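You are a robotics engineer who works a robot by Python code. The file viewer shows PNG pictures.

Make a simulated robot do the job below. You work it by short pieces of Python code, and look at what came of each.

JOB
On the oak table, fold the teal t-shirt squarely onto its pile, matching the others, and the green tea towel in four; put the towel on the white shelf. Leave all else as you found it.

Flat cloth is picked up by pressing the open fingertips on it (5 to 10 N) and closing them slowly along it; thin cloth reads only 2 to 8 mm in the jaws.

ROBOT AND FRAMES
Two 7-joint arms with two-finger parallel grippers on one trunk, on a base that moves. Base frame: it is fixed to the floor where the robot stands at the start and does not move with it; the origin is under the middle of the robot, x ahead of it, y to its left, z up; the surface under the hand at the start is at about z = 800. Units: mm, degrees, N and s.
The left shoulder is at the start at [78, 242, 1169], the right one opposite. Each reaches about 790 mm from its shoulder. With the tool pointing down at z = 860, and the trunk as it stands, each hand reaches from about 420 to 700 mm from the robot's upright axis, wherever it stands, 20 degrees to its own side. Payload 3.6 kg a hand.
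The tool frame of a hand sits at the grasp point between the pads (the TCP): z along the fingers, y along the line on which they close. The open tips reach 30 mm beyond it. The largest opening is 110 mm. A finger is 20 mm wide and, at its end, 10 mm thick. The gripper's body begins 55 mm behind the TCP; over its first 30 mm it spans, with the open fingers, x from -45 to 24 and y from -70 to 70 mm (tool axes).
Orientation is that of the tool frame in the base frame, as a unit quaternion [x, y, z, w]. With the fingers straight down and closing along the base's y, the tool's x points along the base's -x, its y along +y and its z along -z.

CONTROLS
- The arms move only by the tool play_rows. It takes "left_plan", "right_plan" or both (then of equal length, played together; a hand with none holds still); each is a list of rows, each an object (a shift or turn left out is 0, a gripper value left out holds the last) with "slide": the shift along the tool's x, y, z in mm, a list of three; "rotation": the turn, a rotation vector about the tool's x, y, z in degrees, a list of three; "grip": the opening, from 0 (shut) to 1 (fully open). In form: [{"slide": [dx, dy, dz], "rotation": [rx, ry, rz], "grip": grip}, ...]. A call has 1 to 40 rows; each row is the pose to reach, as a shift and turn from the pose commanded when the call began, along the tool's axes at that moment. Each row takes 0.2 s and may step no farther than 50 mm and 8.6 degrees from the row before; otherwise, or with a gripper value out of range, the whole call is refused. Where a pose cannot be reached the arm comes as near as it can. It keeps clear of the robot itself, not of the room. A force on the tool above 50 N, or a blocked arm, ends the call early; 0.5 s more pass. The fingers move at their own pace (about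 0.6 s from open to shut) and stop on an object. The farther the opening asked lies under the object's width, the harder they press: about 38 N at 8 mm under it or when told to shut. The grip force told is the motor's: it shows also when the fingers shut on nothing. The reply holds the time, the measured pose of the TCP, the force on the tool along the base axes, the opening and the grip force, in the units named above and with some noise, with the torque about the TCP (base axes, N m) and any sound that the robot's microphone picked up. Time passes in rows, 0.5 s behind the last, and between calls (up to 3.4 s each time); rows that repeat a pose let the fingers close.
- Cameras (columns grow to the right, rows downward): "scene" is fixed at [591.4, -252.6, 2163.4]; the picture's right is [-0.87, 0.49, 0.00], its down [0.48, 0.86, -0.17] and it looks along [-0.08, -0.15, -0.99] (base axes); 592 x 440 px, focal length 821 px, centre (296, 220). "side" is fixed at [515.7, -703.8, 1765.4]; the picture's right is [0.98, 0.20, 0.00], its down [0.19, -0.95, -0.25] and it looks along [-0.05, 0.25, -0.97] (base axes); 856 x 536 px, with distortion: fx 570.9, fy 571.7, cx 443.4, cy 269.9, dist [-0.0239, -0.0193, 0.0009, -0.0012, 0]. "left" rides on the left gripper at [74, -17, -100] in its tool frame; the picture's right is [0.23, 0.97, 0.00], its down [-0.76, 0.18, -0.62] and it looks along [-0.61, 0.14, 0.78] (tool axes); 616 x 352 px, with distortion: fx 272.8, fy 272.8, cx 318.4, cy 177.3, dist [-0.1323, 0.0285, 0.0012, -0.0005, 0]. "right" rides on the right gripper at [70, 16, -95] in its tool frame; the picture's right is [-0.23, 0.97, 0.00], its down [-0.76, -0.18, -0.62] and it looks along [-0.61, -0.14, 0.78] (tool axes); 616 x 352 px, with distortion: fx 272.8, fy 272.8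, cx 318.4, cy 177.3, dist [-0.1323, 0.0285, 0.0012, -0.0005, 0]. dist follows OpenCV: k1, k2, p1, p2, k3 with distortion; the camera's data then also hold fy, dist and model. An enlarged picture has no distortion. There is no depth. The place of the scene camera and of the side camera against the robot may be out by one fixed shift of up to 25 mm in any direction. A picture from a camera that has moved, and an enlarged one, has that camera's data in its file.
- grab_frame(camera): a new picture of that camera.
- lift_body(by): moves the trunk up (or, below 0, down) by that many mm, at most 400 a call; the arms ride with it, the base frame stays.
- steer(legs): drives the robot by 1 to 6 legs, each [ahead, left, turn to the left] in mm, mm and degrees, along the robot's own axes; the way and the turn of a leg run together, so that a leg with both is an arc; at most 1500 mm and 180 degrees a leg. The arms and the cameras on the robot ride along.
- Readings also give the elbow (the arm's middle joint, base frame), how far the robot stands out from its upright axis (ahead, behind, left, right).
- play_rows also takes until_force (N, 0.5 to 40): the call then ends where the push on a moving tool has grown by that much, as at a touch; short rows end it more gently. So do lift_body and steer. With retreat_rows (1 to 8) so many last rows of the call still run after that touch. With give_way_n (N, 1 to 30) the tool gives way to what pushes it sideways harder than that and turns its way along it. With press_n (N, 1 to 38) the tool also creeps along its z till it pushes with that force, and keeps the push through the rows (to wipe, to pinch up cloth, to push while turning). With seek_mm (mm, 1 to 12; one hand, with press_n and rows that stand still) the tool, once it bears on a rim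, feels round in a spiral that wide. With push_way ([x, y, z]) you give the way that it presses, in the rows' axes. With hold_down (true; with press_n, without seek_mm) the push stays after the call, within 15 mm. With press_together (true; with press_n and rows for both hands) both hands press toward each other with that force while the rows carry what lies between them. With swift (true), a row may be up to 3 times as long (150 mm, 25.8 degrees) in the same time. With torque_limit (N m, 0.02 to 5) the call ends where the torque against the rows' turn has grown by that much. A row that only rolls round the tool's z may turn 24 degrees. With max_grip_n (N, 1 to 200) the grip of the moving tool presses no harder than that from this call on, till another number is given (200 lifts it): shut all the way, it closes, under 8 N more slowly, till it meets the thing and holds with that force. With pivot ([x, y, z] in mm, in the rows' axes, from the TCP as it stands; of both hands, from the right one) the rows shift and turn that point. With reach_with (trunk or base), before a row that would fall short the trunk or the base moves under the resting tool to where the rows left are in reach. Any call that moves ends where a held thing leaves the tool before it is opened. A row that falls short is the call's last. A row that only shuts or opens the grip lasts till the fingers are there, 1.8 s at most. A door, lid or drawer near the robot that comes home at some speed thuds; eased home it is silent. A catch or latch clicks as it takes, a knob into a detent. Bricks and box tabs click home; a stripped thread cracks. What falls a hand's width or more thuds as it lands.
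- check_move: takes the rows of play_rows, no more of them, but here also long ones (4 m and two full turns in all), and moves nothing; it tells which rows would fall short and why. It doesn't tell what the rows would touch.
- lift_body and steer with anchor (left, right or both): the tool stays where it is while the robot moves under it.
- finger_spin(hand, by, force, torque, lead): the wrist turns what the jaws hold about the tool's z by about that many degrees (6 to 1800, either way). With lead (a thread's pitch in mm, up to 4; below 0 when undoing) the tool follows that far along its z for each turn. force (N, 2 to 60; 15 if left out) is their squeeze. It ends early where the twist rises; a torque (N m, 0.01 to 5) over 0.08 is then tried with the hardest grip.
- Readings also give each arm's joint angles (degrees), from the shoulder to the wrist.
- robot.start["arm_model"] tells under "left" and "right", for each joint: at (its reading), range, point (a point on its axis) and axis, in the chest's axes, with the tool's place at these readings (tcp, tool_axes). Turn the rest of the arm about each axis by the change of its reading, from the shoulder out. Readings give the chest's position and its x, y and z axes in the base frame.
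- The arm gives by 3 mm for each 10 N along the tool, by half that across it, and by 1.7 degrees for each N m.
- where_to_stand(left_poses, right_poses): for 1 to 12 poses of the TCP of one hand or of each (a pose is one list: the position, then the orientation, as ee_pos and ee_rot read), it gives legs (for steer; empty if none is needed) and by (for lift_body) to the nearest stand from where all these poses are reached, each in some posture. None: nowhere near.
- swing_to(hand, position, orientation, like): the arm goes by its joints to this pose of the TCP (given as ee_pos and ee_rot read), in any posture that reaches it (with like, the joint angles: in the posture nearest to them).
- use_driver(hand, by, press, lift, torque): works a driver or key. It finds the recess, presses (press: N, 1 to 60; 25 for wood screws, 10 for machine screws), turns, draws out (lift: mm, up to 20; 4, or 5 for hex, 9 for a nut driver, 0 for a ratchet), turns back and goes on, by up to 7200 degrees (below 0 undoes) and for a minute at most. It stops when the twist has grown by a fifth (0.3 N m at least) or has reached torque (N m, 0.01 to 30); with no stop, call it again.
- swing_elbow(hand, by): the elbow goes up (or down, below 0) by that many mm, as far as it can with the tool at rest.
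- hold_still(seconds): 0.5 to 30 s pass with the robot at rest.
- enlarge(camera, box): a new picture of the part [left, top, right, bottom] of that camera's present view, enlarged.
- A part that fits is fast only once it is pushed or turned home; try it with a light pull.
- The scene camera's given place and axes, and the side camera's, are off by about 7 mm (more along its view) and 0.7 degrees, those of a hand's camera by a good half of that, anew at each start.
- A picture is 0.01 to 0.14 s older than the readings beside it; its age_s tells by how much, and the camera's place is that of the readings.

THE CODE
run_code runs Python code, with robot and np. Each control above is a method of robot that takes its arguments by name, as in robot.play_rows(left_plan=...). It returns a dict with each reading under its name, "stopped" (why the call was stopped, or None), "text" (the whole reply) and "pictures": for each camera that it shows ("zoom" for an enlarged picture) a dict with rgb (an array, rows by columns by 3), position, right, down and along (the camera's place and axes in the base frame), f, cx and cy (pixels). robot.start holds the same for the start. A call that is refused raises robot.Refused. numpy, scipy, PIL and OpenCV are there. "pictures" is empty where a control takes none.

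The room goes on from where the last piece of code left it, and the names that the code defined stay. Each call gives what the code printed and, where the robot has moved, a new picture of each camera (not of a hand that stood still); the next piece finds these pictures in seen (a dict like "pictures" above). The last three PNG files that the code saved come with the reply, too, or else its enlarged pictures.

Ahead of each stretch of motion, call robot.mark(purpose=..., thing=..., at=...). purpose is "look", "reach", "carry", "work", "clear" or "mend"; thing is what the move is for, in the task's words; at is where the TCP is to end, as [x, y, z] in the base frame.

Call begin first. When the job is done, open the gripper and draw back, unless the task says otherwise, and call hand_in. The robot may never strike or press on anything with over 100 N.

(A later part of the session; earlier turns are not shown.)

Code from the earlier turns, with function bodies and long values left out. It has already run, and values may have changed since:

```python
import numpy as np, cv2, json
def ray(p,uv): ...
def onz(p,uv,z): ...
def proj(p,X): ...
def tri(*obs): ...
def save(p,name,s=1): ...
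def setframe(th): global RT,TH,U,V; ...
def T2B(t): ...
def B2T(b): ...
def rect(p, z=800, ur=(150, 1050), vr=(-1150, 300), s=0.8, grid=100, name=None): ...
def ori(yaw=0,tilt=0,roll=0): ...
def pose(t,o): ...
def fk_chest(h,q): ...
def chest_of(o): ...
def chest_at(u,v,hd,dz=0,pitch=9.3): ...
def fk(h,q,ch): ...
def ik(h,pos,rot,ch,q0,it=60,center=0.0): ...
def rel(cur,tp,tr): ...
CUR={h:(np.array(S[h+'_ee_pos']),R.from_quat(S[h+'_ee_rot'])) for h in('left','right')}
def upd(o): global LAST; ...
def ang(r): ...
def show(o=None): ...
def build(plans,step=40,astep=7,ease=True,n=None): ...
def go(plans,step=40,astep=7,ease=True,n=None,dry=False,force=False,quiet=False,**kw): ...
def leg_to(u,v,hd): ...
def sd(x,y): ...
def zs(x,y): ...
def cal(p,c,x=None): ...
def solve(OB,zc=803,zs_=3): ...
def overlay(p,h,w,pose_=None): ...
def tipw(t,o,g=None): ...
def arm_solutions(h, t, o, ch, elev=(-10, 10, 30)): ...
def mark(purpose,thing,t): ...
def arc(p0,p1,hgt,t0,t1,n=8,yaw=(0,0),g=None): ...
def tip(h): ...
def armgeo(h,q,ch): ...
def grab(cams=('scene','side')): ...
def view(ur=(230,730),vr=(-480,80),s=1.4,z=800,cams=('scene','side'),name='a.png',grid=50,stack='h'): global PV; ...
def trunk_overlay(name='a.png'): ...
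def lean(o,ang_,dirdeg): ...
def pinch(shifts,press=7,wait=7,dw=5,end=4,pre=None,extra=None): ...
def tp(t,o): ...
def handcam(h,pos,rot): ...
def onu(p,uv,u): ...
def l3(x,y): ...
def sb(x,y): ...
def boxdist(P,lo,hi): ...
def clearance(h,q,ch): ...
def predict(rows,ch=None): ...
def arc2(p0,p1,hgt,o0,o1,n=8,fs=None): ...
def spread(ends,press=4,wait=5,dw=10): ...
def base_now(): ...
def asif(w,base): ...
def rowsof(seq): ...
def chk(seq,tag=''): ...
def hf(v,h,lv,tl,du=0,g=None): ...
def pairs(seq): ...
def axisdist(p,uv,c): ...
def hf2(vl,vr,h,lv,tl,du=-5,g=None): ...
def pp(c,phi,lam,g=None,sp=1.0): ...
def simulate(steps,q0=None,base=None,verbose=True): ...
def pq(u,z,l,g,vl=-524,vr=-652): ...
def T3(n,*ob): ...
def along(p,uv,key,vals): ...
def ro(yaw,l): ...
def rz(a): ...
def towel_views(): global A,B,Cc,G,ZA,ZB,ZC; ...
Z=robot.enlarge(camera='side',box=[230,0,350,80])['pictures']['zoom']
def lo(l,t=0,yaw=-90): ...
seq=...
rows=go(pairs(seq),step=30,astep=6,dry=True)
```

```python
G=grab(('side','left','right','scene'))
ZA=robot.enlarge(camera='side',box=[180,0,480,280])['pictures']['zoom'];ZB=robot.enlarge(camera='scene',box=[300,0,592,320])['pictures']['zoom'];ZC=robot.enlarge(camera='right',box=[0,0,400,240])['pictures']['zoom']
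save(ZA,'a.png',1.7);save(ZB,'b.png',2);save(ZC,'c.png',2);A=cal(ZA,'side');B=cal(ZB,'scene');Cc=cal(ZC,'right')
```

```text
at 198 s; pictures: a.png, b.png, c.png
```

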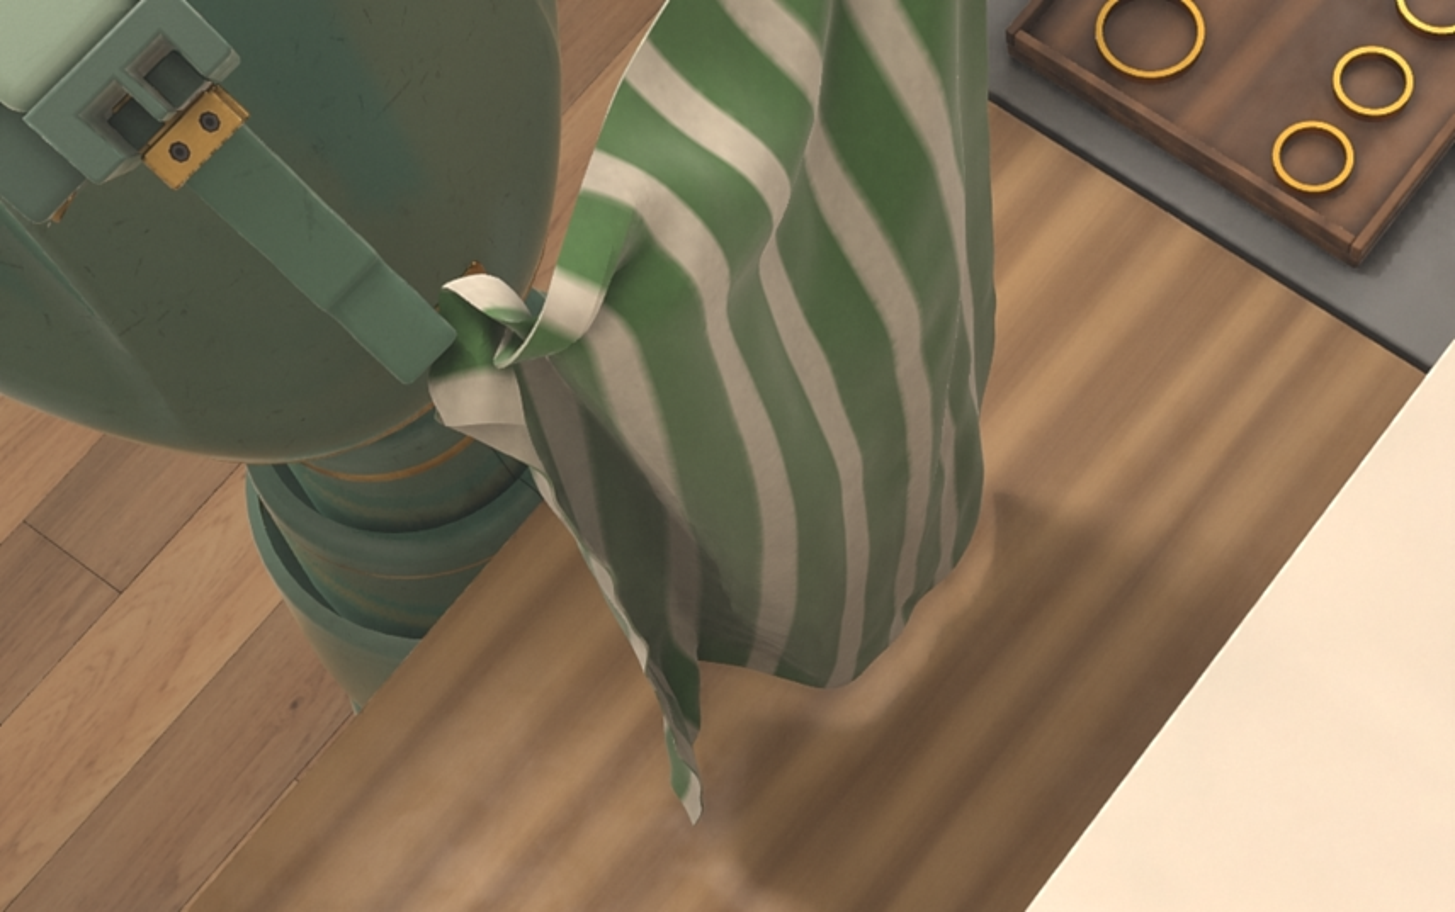

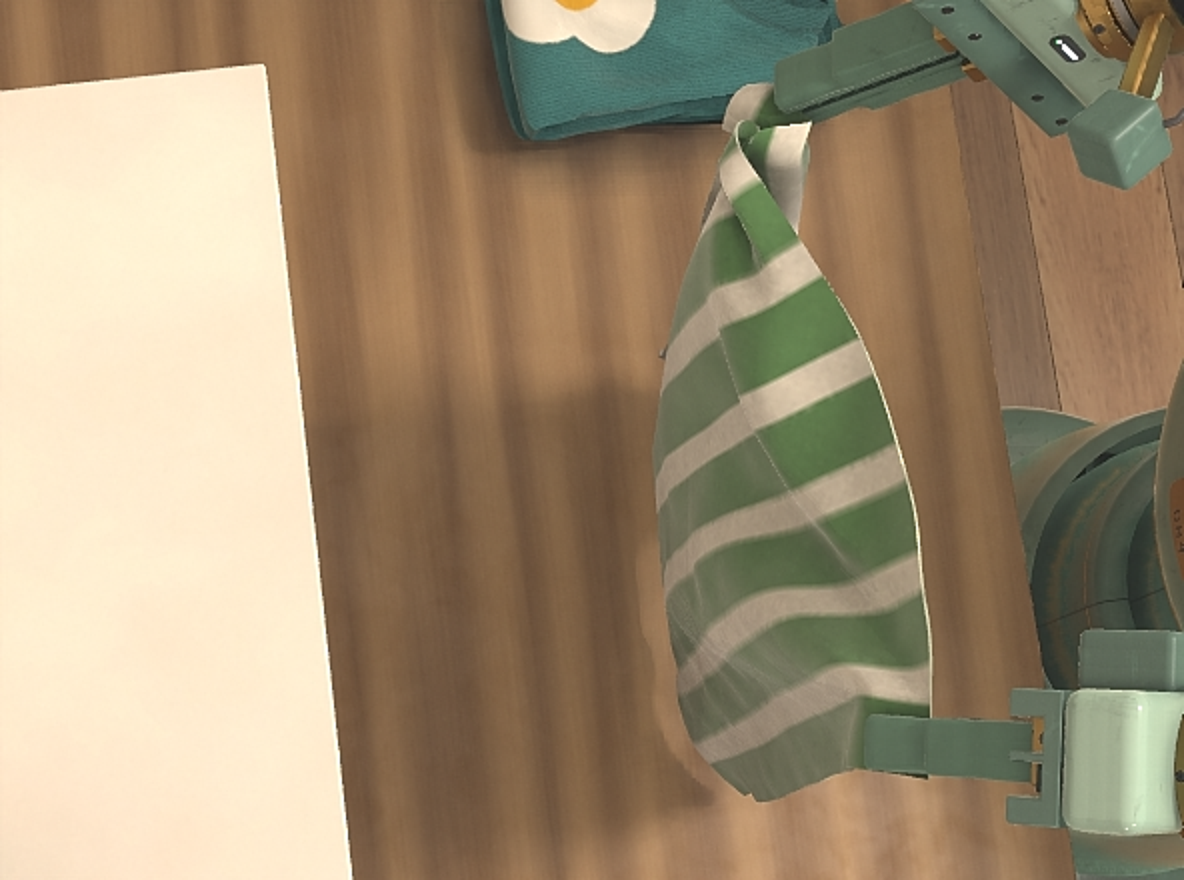

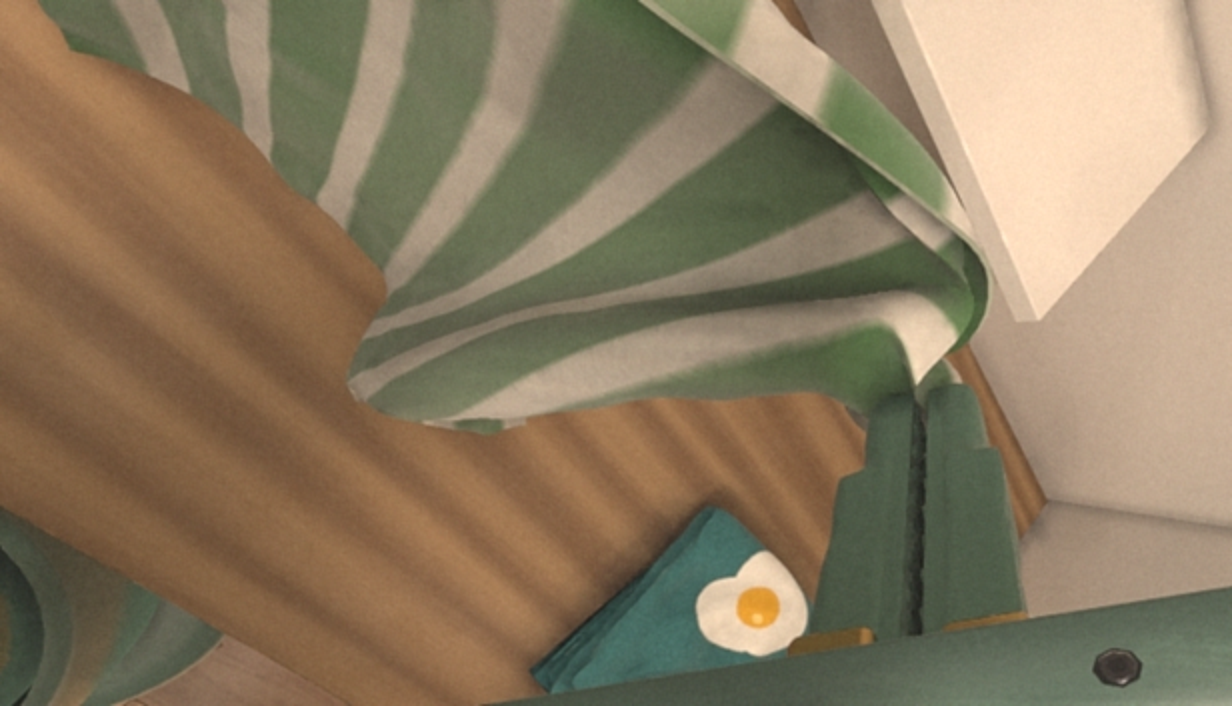

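```python
def t2(n,a,b,sa=1.7,sb=2):
    X_,e=tri((A,(a[0]/sa,a[1]/sa)),(B,(b[0]/sb,b[1]/sb)));x=B2T(X_);print(n,x,e);return x
w5a=t2('5a',(582,190),(803,243));w5b=t2('5b',(595,150),(822,276));w4a=t2('4a',(625,72),(860,340));w4b=t2('4b',(645,38),(876,375))
print(np.linalg.norm(w5a-w4a),np.linalg.norm(w5b-w4b),np.linalg.norm(w5a-w5b))
t2('loop',(500,365),(740,125));t2('loop2',(445,290),(808,125));t2('w8',(435,415),(730,110));t2('botR',(695,822),(662,355));t2('tipR',(432,358),(778,85))
print(tip('right'),tip('left'))
for z in (1290,1305):
    P=[B2T(onz(B,(x/2,y/2),z)).ravel() for x,y in [(803,243),(860,340),(897,445),(917,552),(928,668),(928,775)]]
    print(np.round(P),np.linalg.norm(np.diff(P,axis=0),axis=1))
```

```text
5a [ 459.7 -256.7 1300.7] [0.1, 0.1]
5b [ 453.2 -243.2 1299. ] [0.3, 0.3]
4a [ 441.3 -216.2 1296.7] [0.2, 0.2]
4b [ 436.4 -202.  1293.9] [0.1, 0.1]
44.68042076793821 44.81316770771733 15.101324445226664
loop [ 475.2 -311.9 1293.9] [1.7, 1.7]
loop2 [ 450.7 -305.5 1301.9] [0.6, 0.6]
w8 [ 469.6 -328.8 1281.1] [9.1, 9.1]
botR [ 447.8 -339.6  846.4] [0.1, 0.1]
tipR [ 460.4 -324.  1300. ] [0.2, 0.2]
[ 450.  -325.  1295.3] [ 448.4  -59.7 1294.3]
[[ 457. -260. 1290.]
 [ 440. -218. 1290.]
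 [ 431. -174. 1290.]
 [ 429. -130. 1290.]
 [ 432.  -84. 1290.]
 [ 438.  -43. 1290.]] [45.7 45.  43.6 46.1 41.8]
[[ 461. -255. 1305.]
 [ 444. -214. 1305.]
 [ 435. -170. 1305.]
 [ 433. -128. 1305.]
 [ 436.  -82. 1305.]
 [ 441.  -42. 1305.]] [44.9 44.2 42.8 45.3 41. ]
at 198 s; pictures: none, as the robot has not moved
```

```python
VC=-185
def both(u,z,l,W=312,yl=-90,yr=262,t=4,vc=None,du=-8):
    vc=VC if vc is None else vc
    return (tipw((u,vc+W/2,z),lo(l,t,yl)),tipw((u+du,vc-W/2,z),ro(yr,l)))
s1=[both(345,1285,32)]
path=s1+[both(360,1240,30),both(470,1130,28),both(590,1020,25),both(480,950,32),both(340,815,40)]
chk(path)
simulate([('move',[p]) for p in path]);
```

```text
left hand would fall short: row 6 (row 6: joint 4 at its end (1 is at the shoulder); short by 132.0 mm and 5.0 degrees; the last pose is in reach with the trunk moved by 50.0 mm; with reach_with the robot looks for a place from which the rows are in reach)
right hand would fall short: row 6 (row 6: joint 4 at its end (1 is at the shoulder); short by 109.0 mm and 4.0 degrees; the last pose is in reach with the trunk m
  move left {'shelf': 355, 'table': 341, 'wall': 498} err 0 tcp [ 329.  -27. 1310.] elb [ 213.  255. 1365.] [156, 47, -80, 122, 163, -124, 34]
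  move right {'shelf': 362, 'table': 343, 'wall': 192} err 0.4 tcp [ 321. -341. 1311.] elb [ 207. -618. 1389.] [158, 41, -83, 121, 164, -124, -135]
  move left {'shelf': 348, 'table': 341, 'wall': 532} err 0 tcp [ 345.  -27. 1266.] elb [ 233.  262. 1343.] [149, 49, -80, 128, 156, -120, 34]
  move right {'shelf': 355, 'table': 343, 'wall': 186} err 0 tcp [ 337. -341. 1266.] elb [ 230. -624. 1369.] [152, 42, -83, 127, 157, -120, -134]
  move left {'shelf': 193, 'table': 341, 'wall': 418} err 0 tcp [ 456.  -27. 1156.] elb [ 298.  260. 1258.] [122, 48, -82, 126, 126, -111, 24]
  move right {'shelf': 200, 'table': 343, 'wall': 185} err 0 tcp [ 448. -341. 1156.] elb [ 306. -622. 1281.] [125, 41, -86, 124, 128, -113, -142]
  move left {'shelf': 42, 'table': 264, 'wall': 292} err 0 tcp [ 577.  -27. 1047.] elb [ 342.  227. 1177.] [100, 41, -82, 103, 103, -100, 3]
  move right {'shelf': 49, 'table': 263, 'wall': 191} err 0 tcp [ 569. -341. 1047.] elb [ 351. -593. 1188.] [103, 35, -85, 102, 104, -104, -163]
  move left {'shelf': 73, 'table': 182, 'wall': 323} err 0 tcp [464. -27. 975.] elb [ 305.  270. 1140.] [92, 51, -89, 135, 82, -100, 26]
  move right {'shelf': 80, 'table': 181, 'wall': 181} err 0 tcp [ 456. -341.  975.] elb [ 328. -629. 1155.] [97, 43, -94, 133, 86, -106, -137]
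  move left {'shelf': 212, 'table': 19, 'wall': 447} err 21.8 tcp [329. -31. 825.] elb [174. 266. 961.] [31, 50, -80, 144, 24, -109, 29]
  move right {'shelf': 218, 'table': 27, 'wall': 181} err 11.5 tcp [ 316. -338.  833.] elb [ 333. -579. 1049.] [78, 31, -128, 144, 53, -130, -92]
at 198 s; pictures: scene, side
```

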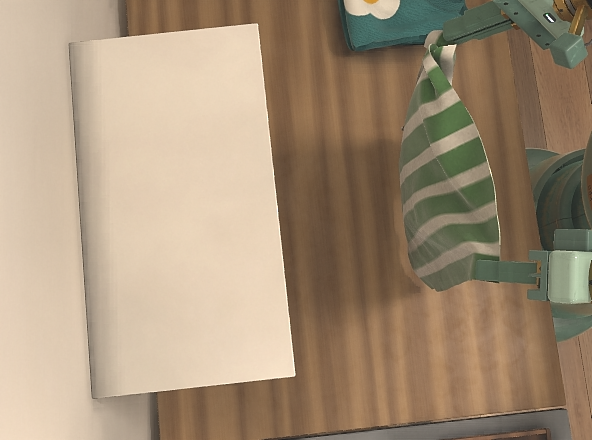

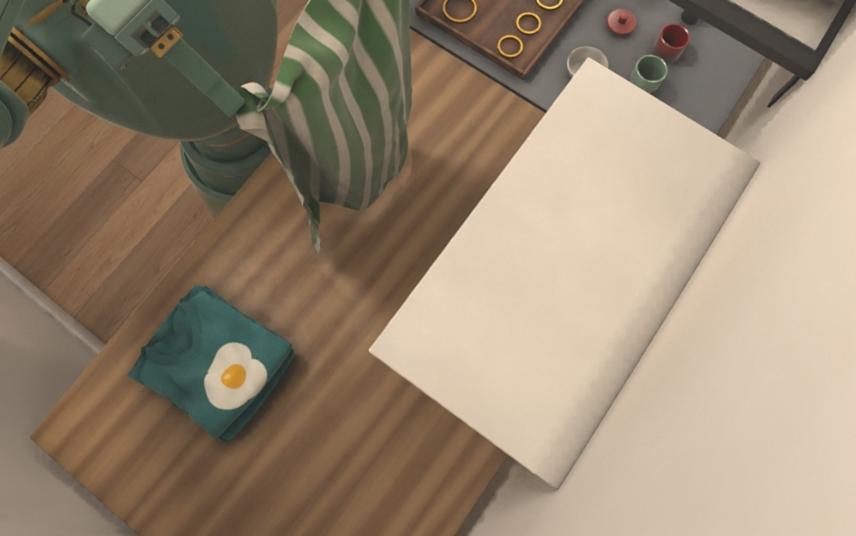

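```python
VC=-136
def at(seq,base): return [(asif(l,base),asif(r,base)) for l,r in seq]
for b in [(-105,-138,0),(-130,-138,0)]:
    path=[both(340,1285,32),both(360,1240,30),both(470,1130,30),both(590,1020,30),both(480,950,34),both(335,812,40)]
    print(b);chk(at(path,b))
def f2(v,z,l,un=365,uf=520):
    return (tipw((un,v,z),lean(ori(0),l,-90)),tipw((uf,v,z),lean(ori(180),l,-90)))
pre=[both(480,1100,20,W=400,vc=-190,yl=-50,yr=220)]
for b in [(40,-140,0),(40,-160,10),(40,-190,15),(40,-210,20),(30,-230,25),(20,-250,30)]:
    path=[f2(28,900,0),f2(28,803,0),f2(-20,920,5),f2(-136,975,15),f2(-250,915,25),f2(-300,815,32)]
    print(b);chk(pre+at(path,b))
```

```text
(-105, -138, 0)
 right hand would fall short: row 4, 5 (row 4: joint 7 at its end (1 is at the shoulder); short by 50.0 mm and 0.0 degrees; another posture of the arm reaches the last pose; with reach_with the robot looks for a place from which the rows are in reach)
(-130, -138, 0)
 right hand would fall short: row 4, 5 (row 4: joint 7 at its end (1 is at the shoulder); short by 78.0 mm and 0.0 degrees; another posture of the arm reaches the last pose; with reach_with the robot looks for a place from which the rows are in reach)
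(40, -140, 0)
 left hand would fall short: row 6, 7 (row 6: joint 2 at its end (1 is at the shoulder); short by 6.0 mm and 0.0 degrees; no clear posture reaches the last pose from here; it does with the base 0.0 mm ahead and -100.0 to the left; it does with the tool turned by [-27.0, 13.0, 0.0] degrees about the base axes; with reach_with the robot looks for a place from which the rows are in reach)
right hand would fall short: row
(40, -160, 10)
 left hand would fall short: row 6, 7 (row 6: joint 2 at its end (1 is at the shoulder); short by 39.0 mm and 3.0 degrees; no clear posture reaches the last pose from here; it does with the base -141.0 mm ahead and -141.0 to the left; with reach_with the robot looks for a place from which the rows are in reach)
(40, -190, 15)
 left hand would fall short: row 6, 7 (row 6: joint 2 at its end (1 is at the shoulder); short by 39.0 mm and 3.0 degrees; no clear posture reaches the last pose from here; it does with the base -141.0 mm ahead and -141.0 to the left; with reach_with the robot looks for a place from which the rows are in reach)
(40, -210, 20)
 left hand would fall short: row 6, 7 (row 6: joint 2 at its end (1 is at the shoulder); short by 43.0 mm and 3.0 degrees; no clear posture reaches the last pose from here; it does with the base -141.0 mm ahead and -141.0 to the left; with reach_with the robot looks for a place from which the rows are in reach)
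(30, -230, 25)
 left hand would fall short: row 6, 7 (row 6: joint 2 at its end (1 is at the shoulder); short by 53.0 mm and 5.0 degrees; no clear posture reaches the last pose from here; it does with the base -141.0 mm ahead and -141.0 to the left; with reach_with the robot looks for a place from which the rows are in reach)
(20, -250, 30)
 left hand would fall short: row 6, 7 (row 6: joint 2 at its end (1 is at the shoulder); short by 63.0 mm and 5.0 degrees; no clear posture reaches the last pose from here; it does with the base -141.0 mm ahead and -141.0 to the left; with reach_with the robot looks for a place from which the rows are in reach)
at 198 s; pictures: scene, side
```

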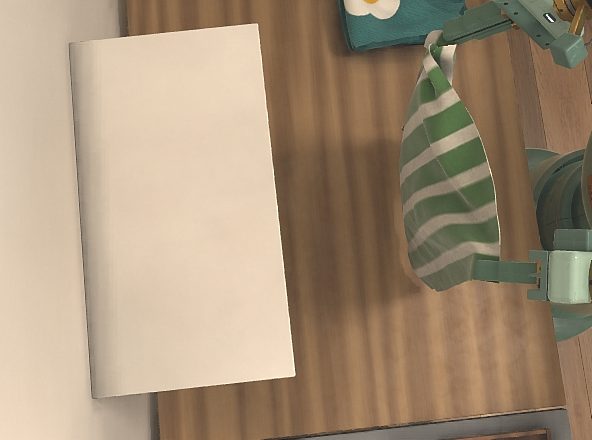

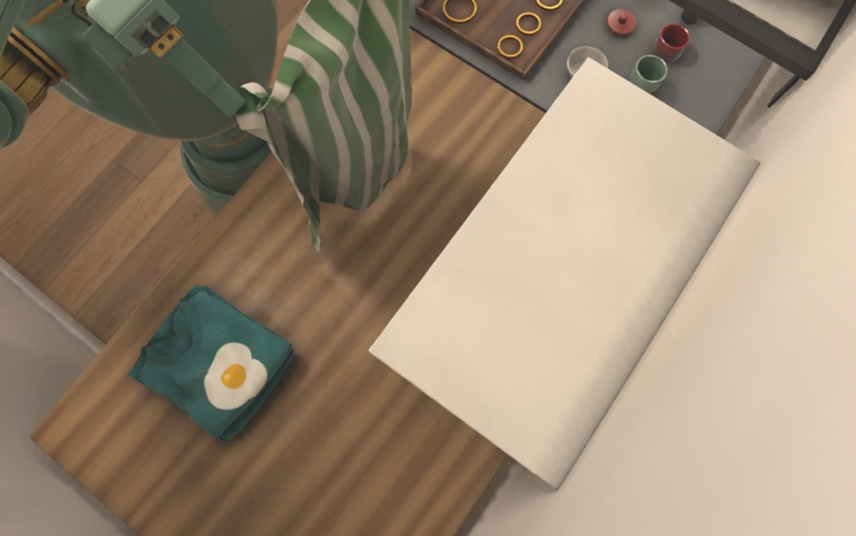

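```python
import re
def short(seq):
    t=robot.check_move(**rowsof(seq))['text']
    if 'every row' in t: return 'OK'
    return ' | '.join(m[0][0]+':'+m[1]+' '+m[2][:28]+' '+m[3] for m in re.findall(r'(left|right) hand would fall short: row ([\d, ]+) \(row \d+: (.*?); short by ([\d.]+)',t)) or t[:200]
for u0 in (-60,-80,-100):
  for yr in (240,248):
    b=(u0,-138,0)
    path=[both(340,1285,32),both(360,1240,30),both(470,1130,30,yr=255),both(590,1020,30,yr=yr),both(480,950,34,yr=yr+4),both(335,812,40)]
    print(b,yr,short(at(path,b)))
def f2(v,z,l,az,un=365,uf=520,far='right',yn=None,yf=None):
    if far=='right': return (tipw((un,v,z),lean(ori(0 if yn is None else yn),l,az)),tipw((uf,v,z),lean(ori(180 if yf is None else yf),l,az)))
    return (tipw((uf,v,z),lean(ori(-180 if yf is None else yf),l,az)),tipw((un,v,z),lean(ori(0 if yn is None else yn),l,az)))
for far in ('right','left'):
  pre=[both(480,1100,20,W=400,vc=-190,yl=-50,yr=220)] if far=='right' else [both(480,1100,20,W=400,vc=-190,yl=-120,yr=170),both(480,1050,10,W=400,vc=-190,yl=-150,yr=80)]
  for sg in (1,-1):
    az=90*sg
    for hd in ((0,15,30) if far=='right' else (0,-15,-30)):
      res=[]
      for dv in (-150,-100,-50,0,50,100,150):
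        b=(30,dv,hd)
        path=[f2(-164*sg,900,0,az,far=far),f2(-164*sg,803,0,az,far=far),f2(-116*sg,920,5,az,far=far),f2(0,975,12,az,far=far),f2(114*sg,915,22,az,far=far),f2(164*sg,815,30,az,far=far)]
        print(far,'to left' if sg>0 else 'to right',b,short(pre+at(path,b))[:150])
```

```text
(-60, -138, 0) 240 OK
(-60, -138, 0) 248 OK
(-80, -138, 0) 240 OK
(-80, -138, 0) 248 OK
(-100, -138, 0) 240 OK
(-100, -138, 0) 248 OK
right to left (30, -150, 0) r:5, 6, 7 joint 2 at its end (1 is at  30.0
right to left (30, -100, 0) r:6, 7 joint 2 at its end (1 is at  119.0
right to left (30, -50, 0) r:6, 7 joint 2 at its end (1 is at  74.0
right to left (30, 0, 0) r:6, 7 joint 2 at its end (1 is at  30.0
right to left (30, 50, 0) l:2, 3 joint 2 at its end (1 is at  17.0 | r:7 joint 2 at its end (1 is at  94.0
right to left (30, 100, 0) l:2, 3, 4 joint 2 at its end (1 is at  75.0 | r:7 joint 2 at its end (1 is at  33.0
right to left (30, 150, 0) l:2, 3, 4 joint 2 at its end (1 is at  129.0
right to left (30, -150, 15) r:6, 7 joint 2 at its end (1 is at  73.0
right to left (30, -100, 15) r:6, 7 joint 2 at its end (1 is at  29.0
right to left (30, -50, 15) l:2 joint 2 at its end (1 is at  3.0 | r:7 joint 2 at its end (1 is at  93.0
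right to left (30, 0, 15) l:2, 3, 4 joint 2 at its end (1 is at  60.0 | r:7 joint 2 at its end (1 is at  33.0
right to left (30, 50, 15) l:2, 3, 4 joint 2 at its end (1 is at  116.0
right to left (30, 100, 15) l:2, 3, 4, 5 joint 2 at its end (1 is at  170.0
right to left (30, 150, 15) l:2, 3, 4, 5 joint 2 at its end (1 is at  222.0
right to left (30, -150, 30) r:7 joint 2 at its end (1 is at  109.0
right to left (30, -100, 30) l:2, 3, 4 joint 2 at its end (1 is at  43.0 | r:7 joint 2 at its end (1 is at  49.0
right to left (30, -50, 30) l:2, 3, 4 joint 2 at its end (1 is at  99.0
right to left (30, 0, 30) l:2, 3, 4, 5 joint 2 at its end (1 is at  150.0
right to left (30, 50, 30) l:2, 3, 4, 5 the arm would meet the robot 279.0
right to left (30, 100, 30) l:2, 3, 4, 5 the arm would meet the robot 337.0
right to left (30, 150, 30) l:2, 3, 4, 5, 6 the arm would meet the robot 392.0
right to right (30, -150, 0) r:2, 3, 4, 5 joint 2 at its end (1 is at  154.0
right to right (30, -100, 0) r:2, 3, 4 joint 2 at its end (1 is at  104.0
right to right (30, -50, 0) l:7 joint 2 at its end (1 is at  36.0 | r:2, 3, 4 joint 2 at its end (1 is at  53.0
right to right (30, 0, 0) l:7 joint 2 at its end (1 is at  110.0 | r:3 joint 2 at its end (1 is at  85.0
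right to right (30, 50, 0) l:6, 7 joint 2 at its end (1 is at  42.0
right to right (30, 100, 0) l:6, 7 joint 2 at its end (1 is at  86.0
right to right (30, 150, 0) l:6, 7 joint 2 at its end (1 is at  130.0
right to right (30, -150, 15) l:7 joint 2, 6 at its end (1 is  10.0 | r:2, 3, 4 joint 2 at its end (1 is at  54.0
right to right (30, -100, 15) l:7 joint 2, 6 at its end (1 is  87.0 | r:3 joint 2 at its end (1 is at  93.0
right to right (30, -50, 15) l:6, 7 joint 2 at its end (1 is at  31.0
right to right (30, 0, 15) l:6, 7 joint 2 at its end (1 is at  76.0
right to right (30, 50, 15) l:6, 7 joint 2 at its end (1 is at  120.0
right to right (30, 100, 15) l:5, 6, 7 joint 2 at its end (1 is at  32.0
right to right (30, 150, 15) l:5, 6, 7 joint 2 at its end (1 is at  77.0
right to right (30, -150, 30) l:6, 7 joint 2 at its end (1 is at  18.0
right to right (30, -100, 30) l:6, 7 joint 2 at its end (1 is at  63.0
right to right (30, -50, 30) l:6, 7 joint 2 at its end (1 is at  108.0
right to right (30, 0, 30) l:5, 6, 7 joint 2 at its end (1 is at  18.0
right to right (30, 50, 30) l:5, 6, 7 joint 2 at its end (1 is at  64.0
right to right (30, 100, 30) l:5, 6, 7 joint 2 at its end (1 is at  110.0
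right to right (30, 150, 30) l:4, 5, 6, 7 joint 2 at its end (1 is at  47.0
left to left (30, -150, 0) r:3, 4, 5, 6, 7, 8 joint 6, 7 at its end (1 is  20.0
left to left (30, -100, 0) r:3, 4, 5, 6, 7, 8 joint 6, 7 at its end (1 is  21.0
left to left (30, -50, 0) r:3, 4, 5, 6, 7, 8 joint 4 at its end (1 is at  97.0
left to left (30, 0, 0) l:4 joint 2 at its end (1 is at  67.0 | r:3, 4, 5, 6, 7, 8 joint 4 at its end (1 is at  103.0
left to left (30, 50, 0) l:3, 4, 5 joint 2 at its end (1 is at  47.0 | r:3, 4, 5, 6, 7, 8 joint 4 at its end (1 is at  109.0
left to left (30, 100, 0) l:3, 4, 5 joint 2 at its end (1 is at  95.0 | r:3, 4, 5, 6, 7, 8 joint 4 at its end (1 is at  118.0
left to left (30, 150, 0) l:3, 4, 5, 6 joint 2 at its end (1 is at  144.0 | r:3, 4, 5, 6, 7, 8 joint 4 at its end (1 is at  133.0
left to left (30, -150, -15) r:3, 4, 5, 6, 7, 8 joint 6, 7 at its end (1 is  42.0
left to left (30, -100, -15) r:3, 4, 5, 6, 7, 8 joint 6, 7 at its end (1 is  41.0
left to left (30, -50, -15) r:3, 4, 5, 6, 7, 8 joint 6, 7 at its end (1 is  40.0
left to left (30, 0, -15) r:3, 4, 5, 6, 7, 8 joint 6, 7 at its end (1 is  41.0
left to left (30, 50, -15) r:3, 4, 5, 6, 7, 8 joint 6, 7 at its end (1 is  41.0
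left to left (30, 100, -15) l:4 joint 2 at its end (1 is at  61.0 | r:3, 4, 5, 6, 7, 8 joint 6, 7 at its end (1 is  43.0
left to left (30, 150, -15) l:3, 4, 5 joint 2 at its end (1 is at  49.0 | r:3, 4, 5, 6, 7, 8 joint 6, 7 at its end (1 is  47.0
left to left (30, -150, -30) r:3, 4, 5, 6, 7, 8 joint 6, 7 at its end (1 is  71.0
left to left (30, -100, -30) r:3, 4, 5, 6, 7, 8 joint 6, 7 at its end (1 is  69.0
left to left (30, -50, -30) r:6, 7, 8 joint 2 at its end (1 is at  67.0
left to left (30, 0, -30) r:3, 4, 5, 6, 7, 8 joint 3, 7 at its end (1 is  56.0
left to left (30, 50, -30) r:3, 4, 5, 6, 7, 8 joint 3, 7 at its end (1 is  56.0
left to left (30, 100, -30) r:3, 4, 5, 6, 7, 8 joint 3, 7 at its end (1 is  55.0
left to left (30, 150, -30) r:3, 4, 5, 6, 7, 8 joint 3, 7 at its end (1 is  51.0
left to right (30, -150, 0) l:7, 8 the arm would meet the other 21.0 | r:3, 4, 5, 6, 7, 8 joint 2, 7 at its end (1 is  100.0
left to right (30, -100, 0) l:8 the arm would meet the other 108.0 | r:3, 4, 5, 6, 7, 8 joint 2, 7 at its end (1 is  79.0
left to right (30, -50, 0) l:7, 8 the arm would meet the other 24.0 | r:3, 4, 5, 6, 7, 8 joint 2, 6, 7 at its end (1  53.0
left to right (30, 0, 0) l:7, 8 the arm would meet the other 57.0 | r:3, 4, 5, 6, 7, 8 joint 6, 7 at its end (1 is  38.0
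left to right (30, 50, 0) l:7, 8 the arm would meet the other 88.0 | r:3, 4, 5, 6, 7, 8 joint 6, 7 at its end (1 is  29.0
left to right (30, 100, 0) l:7, 8 joint 2 at its end (1 is at  120.0 | r:3, 4, 5, 6, 7, 8 joint 6, 7 at its end (1 is  23.0
left to right (30, 150, 0) l:6, 7, 8 joint 2 at its end (1 is at  26.0 | r:3, 4, 5, 6, 7, 8 joint 6, 7 at its end (1 is  20.0
left to right (30, -150, -15) l:8 the arm would meet the other 28.0 | r:3, 4, 5, 6, 7, 8 joint 2 at its end (1 is at  200.0
left to right (30, -100, -15) l:8 the arm would meet the other 53.0 | r:3, 4, 5, 6, 7, 8 joint 2 at its end (1 is at  137.0
left to right (30, -50, -15) l:8 the arm would meet the other 56.0 | r:3, 4, 5, 6, 7, 8 joint 2, 7 at its end (1 is  96.0
left to right (30, 0, -15) l:8 the arm would meet the other 96.0 | r:3, 4, 5, 6, 7, 8 the arm would meet the robot 74.0
left to right (30, 50, -15) l:7, 8 the arm would meet the other 25.0 | r:3, 4, 5, 6, 7, 8 joint 6, 7 at its end (1 is  58.0
left to right (30, 100, -15) l:7, 8 the arm would meet the other 50.0 | r:3, 4, 5, 6, 7, 8 joint 6, 7 at its end (1 is  49.0
left to right (30, 150, -15) l:7, 8 the arm is stretched 78.0 | r:3, 4, 5, 6, 7, 8 joint 6, 7 at its end (1 is  44.0
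left to right (30, -150, -30) r:3, 4, 5, 6, 7, 8 the arm would meet the robot 428.0
left to right (30, -100, -30) r:3, 4, 5, 6, 7, 8 the arm would meet the robot 391.0
left to right (30, -50, -30) r:3, 4, 5, 6, 7, 8 the arm would meet the robot 353.0
left to right (30, 0, -30) r:3, 4, 5, 6, 7, 8 the arm would meet the robot 313.0
left to right (30, 50, -30) r:3, 4, 5, 6, 7, 8 the arm would meet the robot 264.0
left to right (30, 100, -30) l:8 the arm would meet the other 71.0 | r:3, 4, 5, 6, 7, 8 the arm would meet the robot 205.0
left to right (30, 150, -30) l:8 the arm would meet the other 118.0 | r:3, 4, 5, 6, 7, 8 joint 6, 7 at its end (1 is  73.0
at 198 s; pictures: scene, side
```

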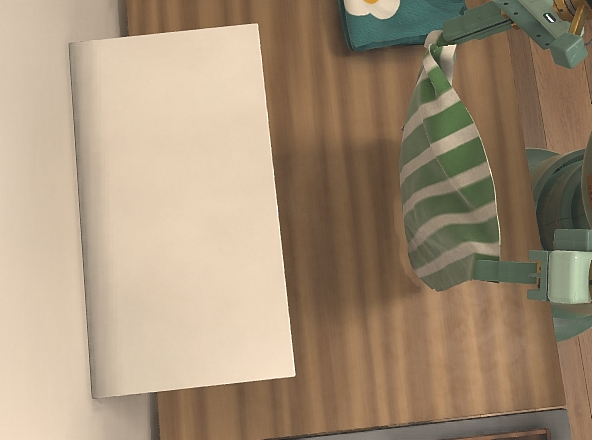

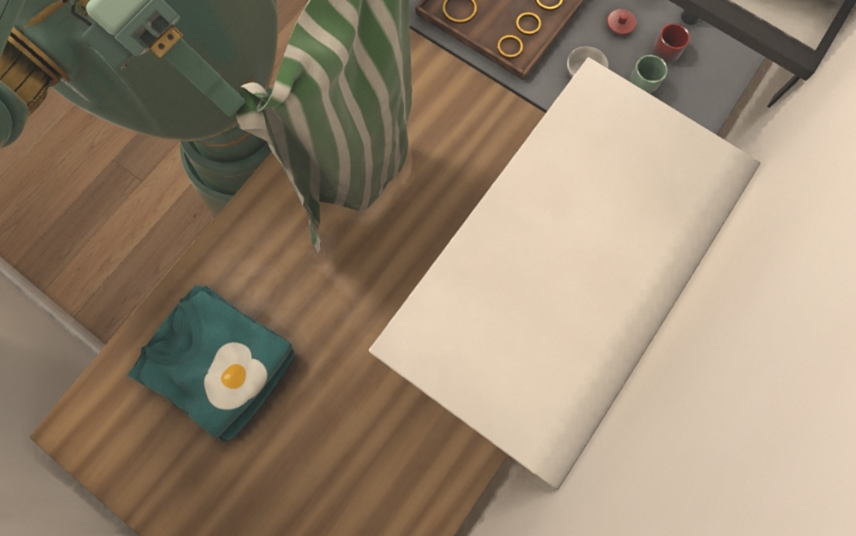

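```python
w=both(410,1285,30,W=310,vc=-192)
mark('work','green tea towel, spread it flat',w[0][0])
o=go(pairs([w]),step=15,astep=5)
mark('carry','green tea towel, to the free part of the oak table',w[0][0]+[-78,54,0])
o=upd(robot.steer(legs=[leg_to(-72,-140,0)]));show(o)
```

```text
stopped: None | t 199.7 | base [   5.8 -193.7] -0.6 chest [  65.  -195.8 1171.2]
  left [ 395.3  -34.9 1311.3] [-92.    3.4  30.2] w 1.9 gf 37.7 F [-0.2 -0.2 -0.2] elb [ 249.3  237.  1356. ] q [148.0, 43.0, -82.0, 113.0, 156.0, -124.0, 28.0]
  right [ 387.2 -347.7 1311. ] [-96.8  -4.2  29.6] w 1.8 gf 37.9 F [ 0.2 -0.1 -0.1] elb [ 264.1 -610.4 1355.9] q [143.0, 38.0, -76.0, 112.0, 160.0, -135.0, -134.0]
   {"left joints allow a turn about the tool's z of": [210.0, -160.0], "right joints allow a turn about the tool's z of": [330.0, -40.0]}
stopped: None | t 201.4 | base [ -73.9 -144. ] -0.1 chest [ -15.5 -141.9 1171.5]
  left [ 312.3   22.4 1311.9] [-91.3   3.6  30. ] w 1.9 gf 38.2 F [-0.7  0.3  0.2] elb [ 165.3  292.6 1355.9] q [148.0, 43.0, -82.0, 113.0, 156.0, -124.0, 27.0]
  right [ 308.2 -290.1 1311.8] [-96.2  -4.2  29.6] w 1.8 gf 38.0 F [-0.3  0.1  0. ] elb [ 189.3 -555.  1356. ] q [143.0, 38.0, -76.0, 112.0, 160.0, -135.0, -134.0]
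at 202 s; pictures: scene, right, left, side
```

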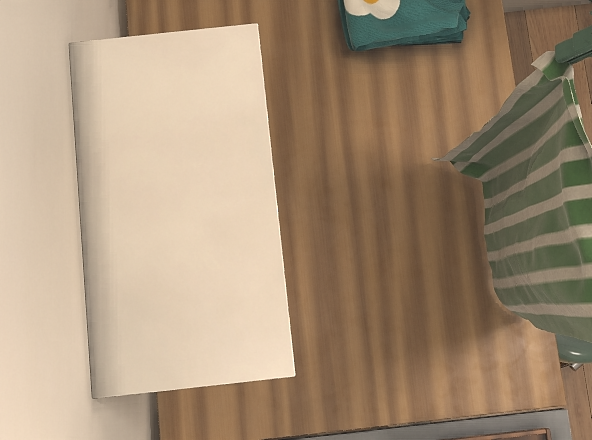

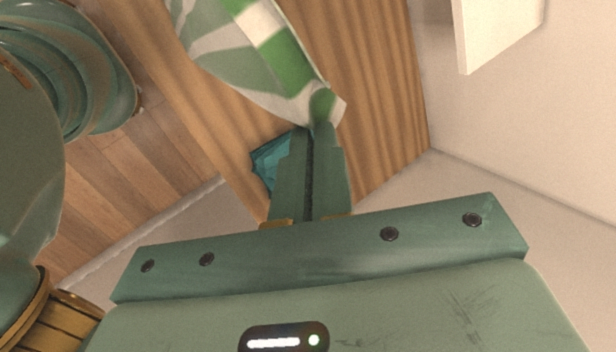

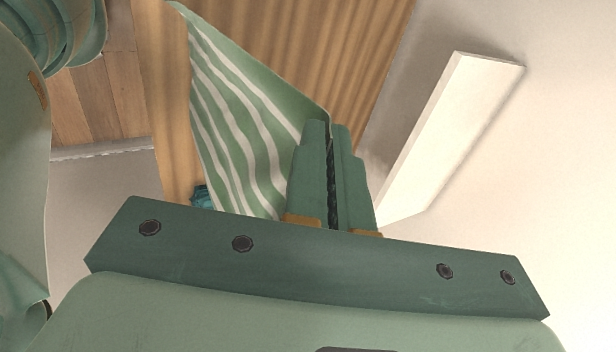

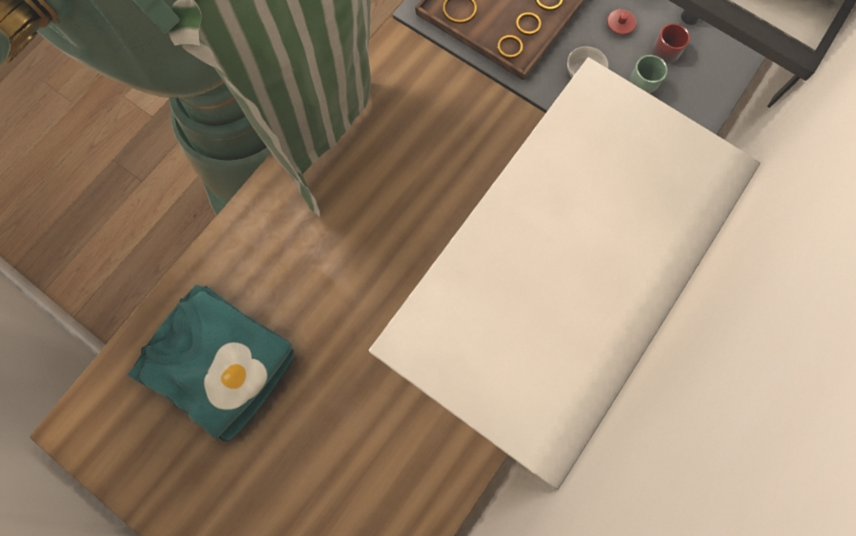

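```python
G=grab(('side','left','right','scene'))
ZA=robot.enlarge(camera='side',box=[120,0,440,240])['pictures']['zoom'];ZB=robot.enlarge(camera='scene',box=[380,10,592,400])['pictures']['zoom'];ZC=robot.enlarge(camera='right',box=[130,0,400,170])['pictures']['zoom']
save(ZA,'a.png',1.7);save(ZB,'b.png',2);save(ZC,'c.png',2);A=cal(ZA,'side');B=cal(ZB,'scene');Cc=cal(ZC,'right')
print(tip('left'),tip('right'))
```

```text
[ 327.3   20.4 1286. ] [ 323.2 -289.8 1285.8]
at 206 s; pictures: a.png, b.png, c.png
```

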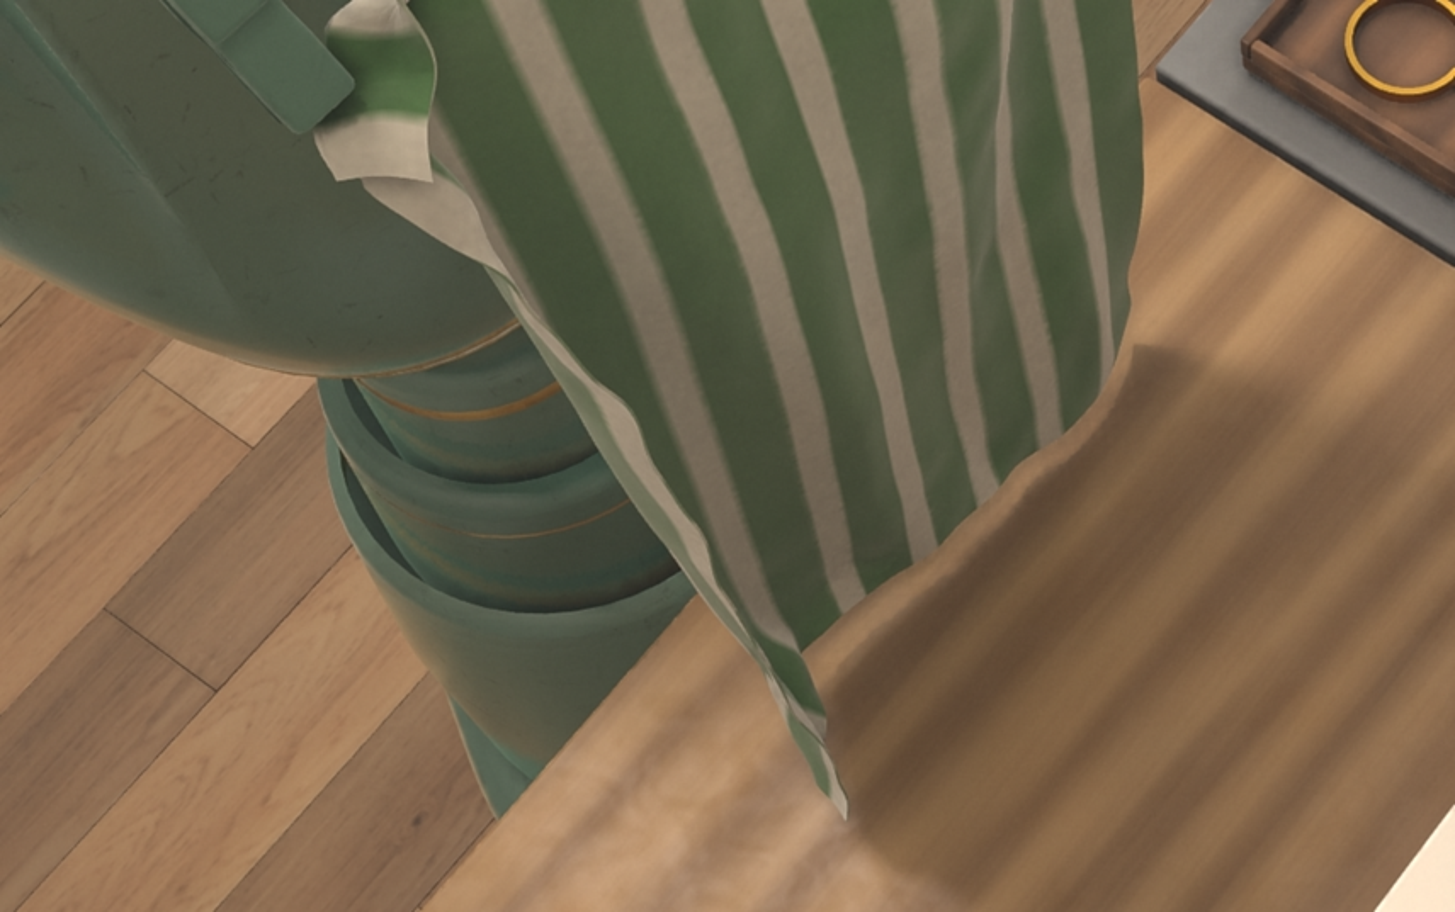

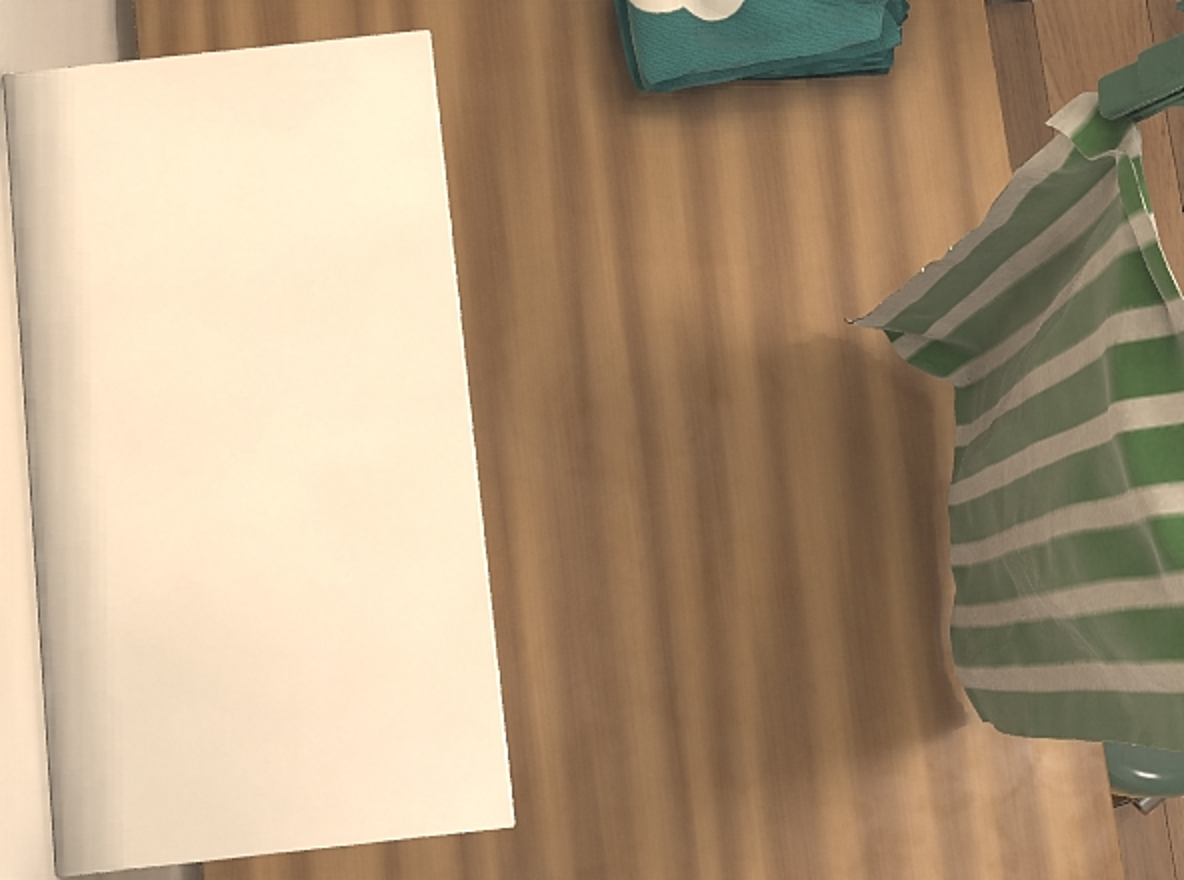

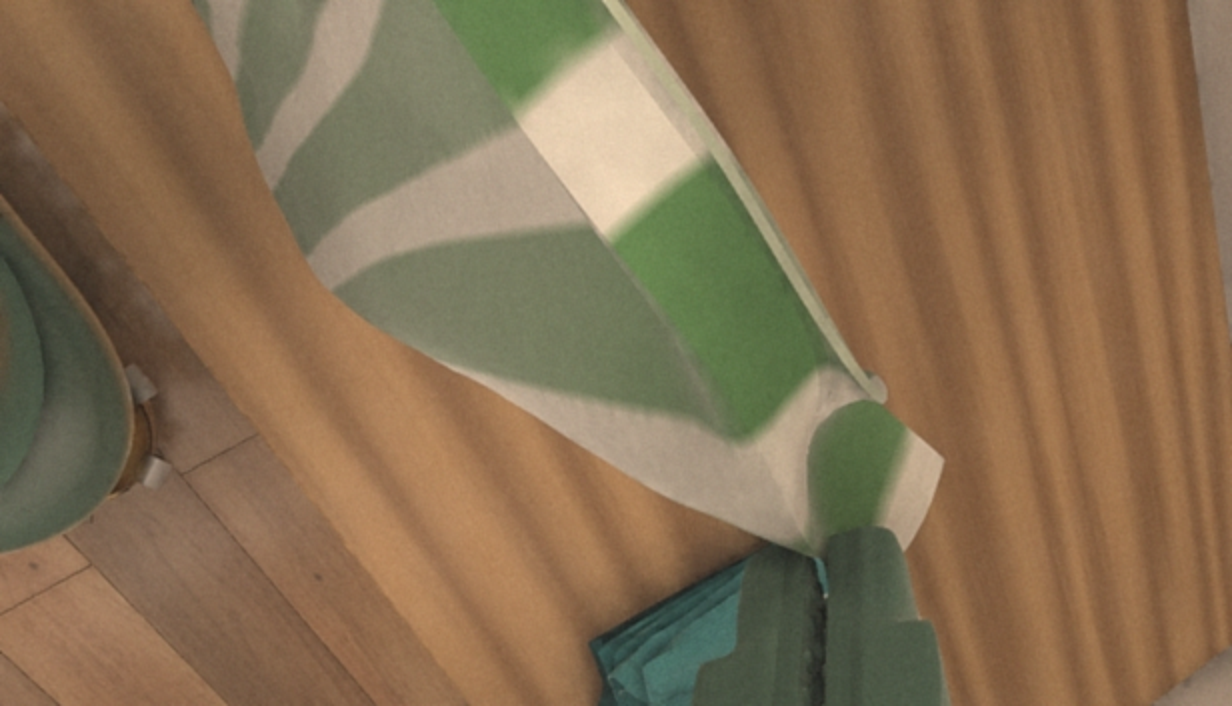

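```python
t2('botR',(846,820),(848,321));t2('bend',(800,650),(957,387));t2('w5',(853,605),(957,437));t2('w4',(925,552),(950,492));t2('w3',(988,497),(951,553));t2('w2',(1050,440),(951,617));t2('w1',(1107,380),(961,678))
t2('cornerA',(432,180),(1047,123));t2('flap7',(430,40),(1115,153));t2('tipR',(330,108),(1103,98))
Z=robot.enlarge(camera='left',box=[140,0,400,230])['pictures']['zoom'];save(Z,'a.png',2)
o=robot.grab_frame(camera='right');print(o['text'][:600])
```

```text
botR [ 384.  -296.5  829.1] [2.0, 2.0]
bend [ 308.2 -240.8  821.5] [1.1, 1.1]
w5 [ 310.8 -205.2  813.9] [0.3, 0.3]
w4 [ 323.7 -163.9  819.6] [0.8, 0.8]
w3 [ 327.3 -120.   813.2] [0.5, 0.5]
w2 [331.5 -74.5 807.8] [0.8, 0.8]
w1 [330.7 -29.3 803.6] [0.5, 0.5]
cornerA [ 360.7 -285.3 1270.5] [0.1, 0.1]
flap7 [ 337.9 -259.1 1284.3] [4.0, 4.0]
tipR [ 336.8 -289.8 1286.3] [0.2, 0.2]
taken
at 207 s; pictures: a.png
```

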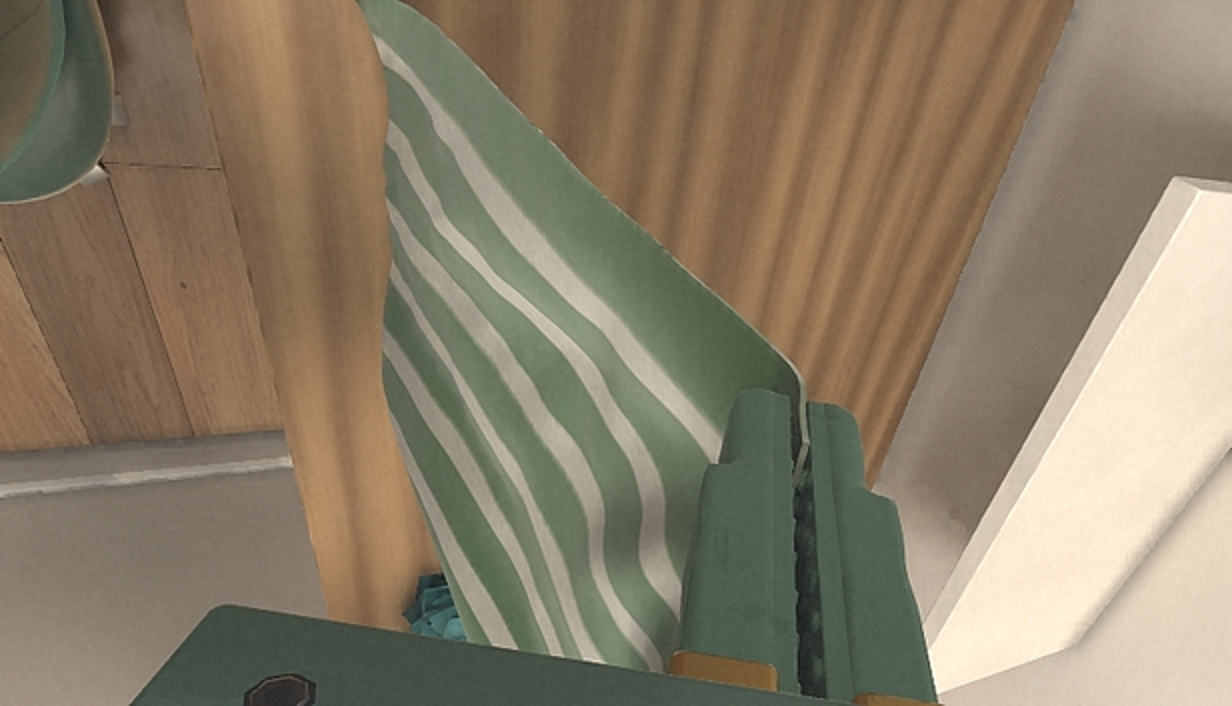

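```python
def LR(l,r,ln,yr=262,t=3): return (tipw(l,lo(ln,t)),tipw(r,ro(yr,ln)))
seq=[LR((346,23,1287),(342,-293,1265),30),LR((388,24,1252),(384,-294,1229),30,260),LR((480,24,1152),(476,-294,1129),30,256),LR((585,24,1033),(581,-294,1010),30,250)]
rows=go(pairs(seq),step=32,astep=6,dry=True);predict(rows)
mark('work','green tea towel, lay the lower half on the oak table',seq[-1][1][0])
o=go(pairs(seq),step=32,astep=6)
```

```text
check: 13 rows; every row is in reach
left min clearance (mm,row) {'shelf': (57, 13), 'table': (269, 13), 'wall': (307, 13)} end elbow [ 282.2  243.9 1166.5] q [98.0, 33.0, -77.0, 86.0, 95.0, -97.0, -9.0] err 0.2
right min clearance (mm,row) {'shelf': (60, 13), 'table': (242, 13), 'wall': (253, 2)} end elbow [ 288.5 -503.9 1119.9] q [87.0, 27.0, -66.0, 87.0, 88.0, -108.0, -164.0] err 0.2
stopped: None | t 209.6 | base [ -73.9 -144.1] -0.2 chest [ -14.2 -142.6 1171.2]
  left [ 571.4   25.1 1058.5] [-91.3   2.7  30.2] w 1.9 gf 38.0 F [-0.5 -0.1  0. ] elb [ 283.1  244.4 1170.9] q [99.0, 33.0, -79.0, 86.0, 96.0, -96.0, -8.0]
  right [ 567.3 -294.9 1035.2] [-107.2   -9.7   28.5] w 1.8 gf 37.8 F [ 0.  -0.3  0.2] elb [ 289.9 -506.  1123. ] q [88.0, 28.0, -67.0, 87.0, 89.0, -108.0, -164.0]
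   {"left joints allow a turn about the tool's z of": [160.0, -180.0], "right joints allow a turn about the tool's z of": [330.0, 0.0]}
at 210 s; pictures: scene, right, left, side
```

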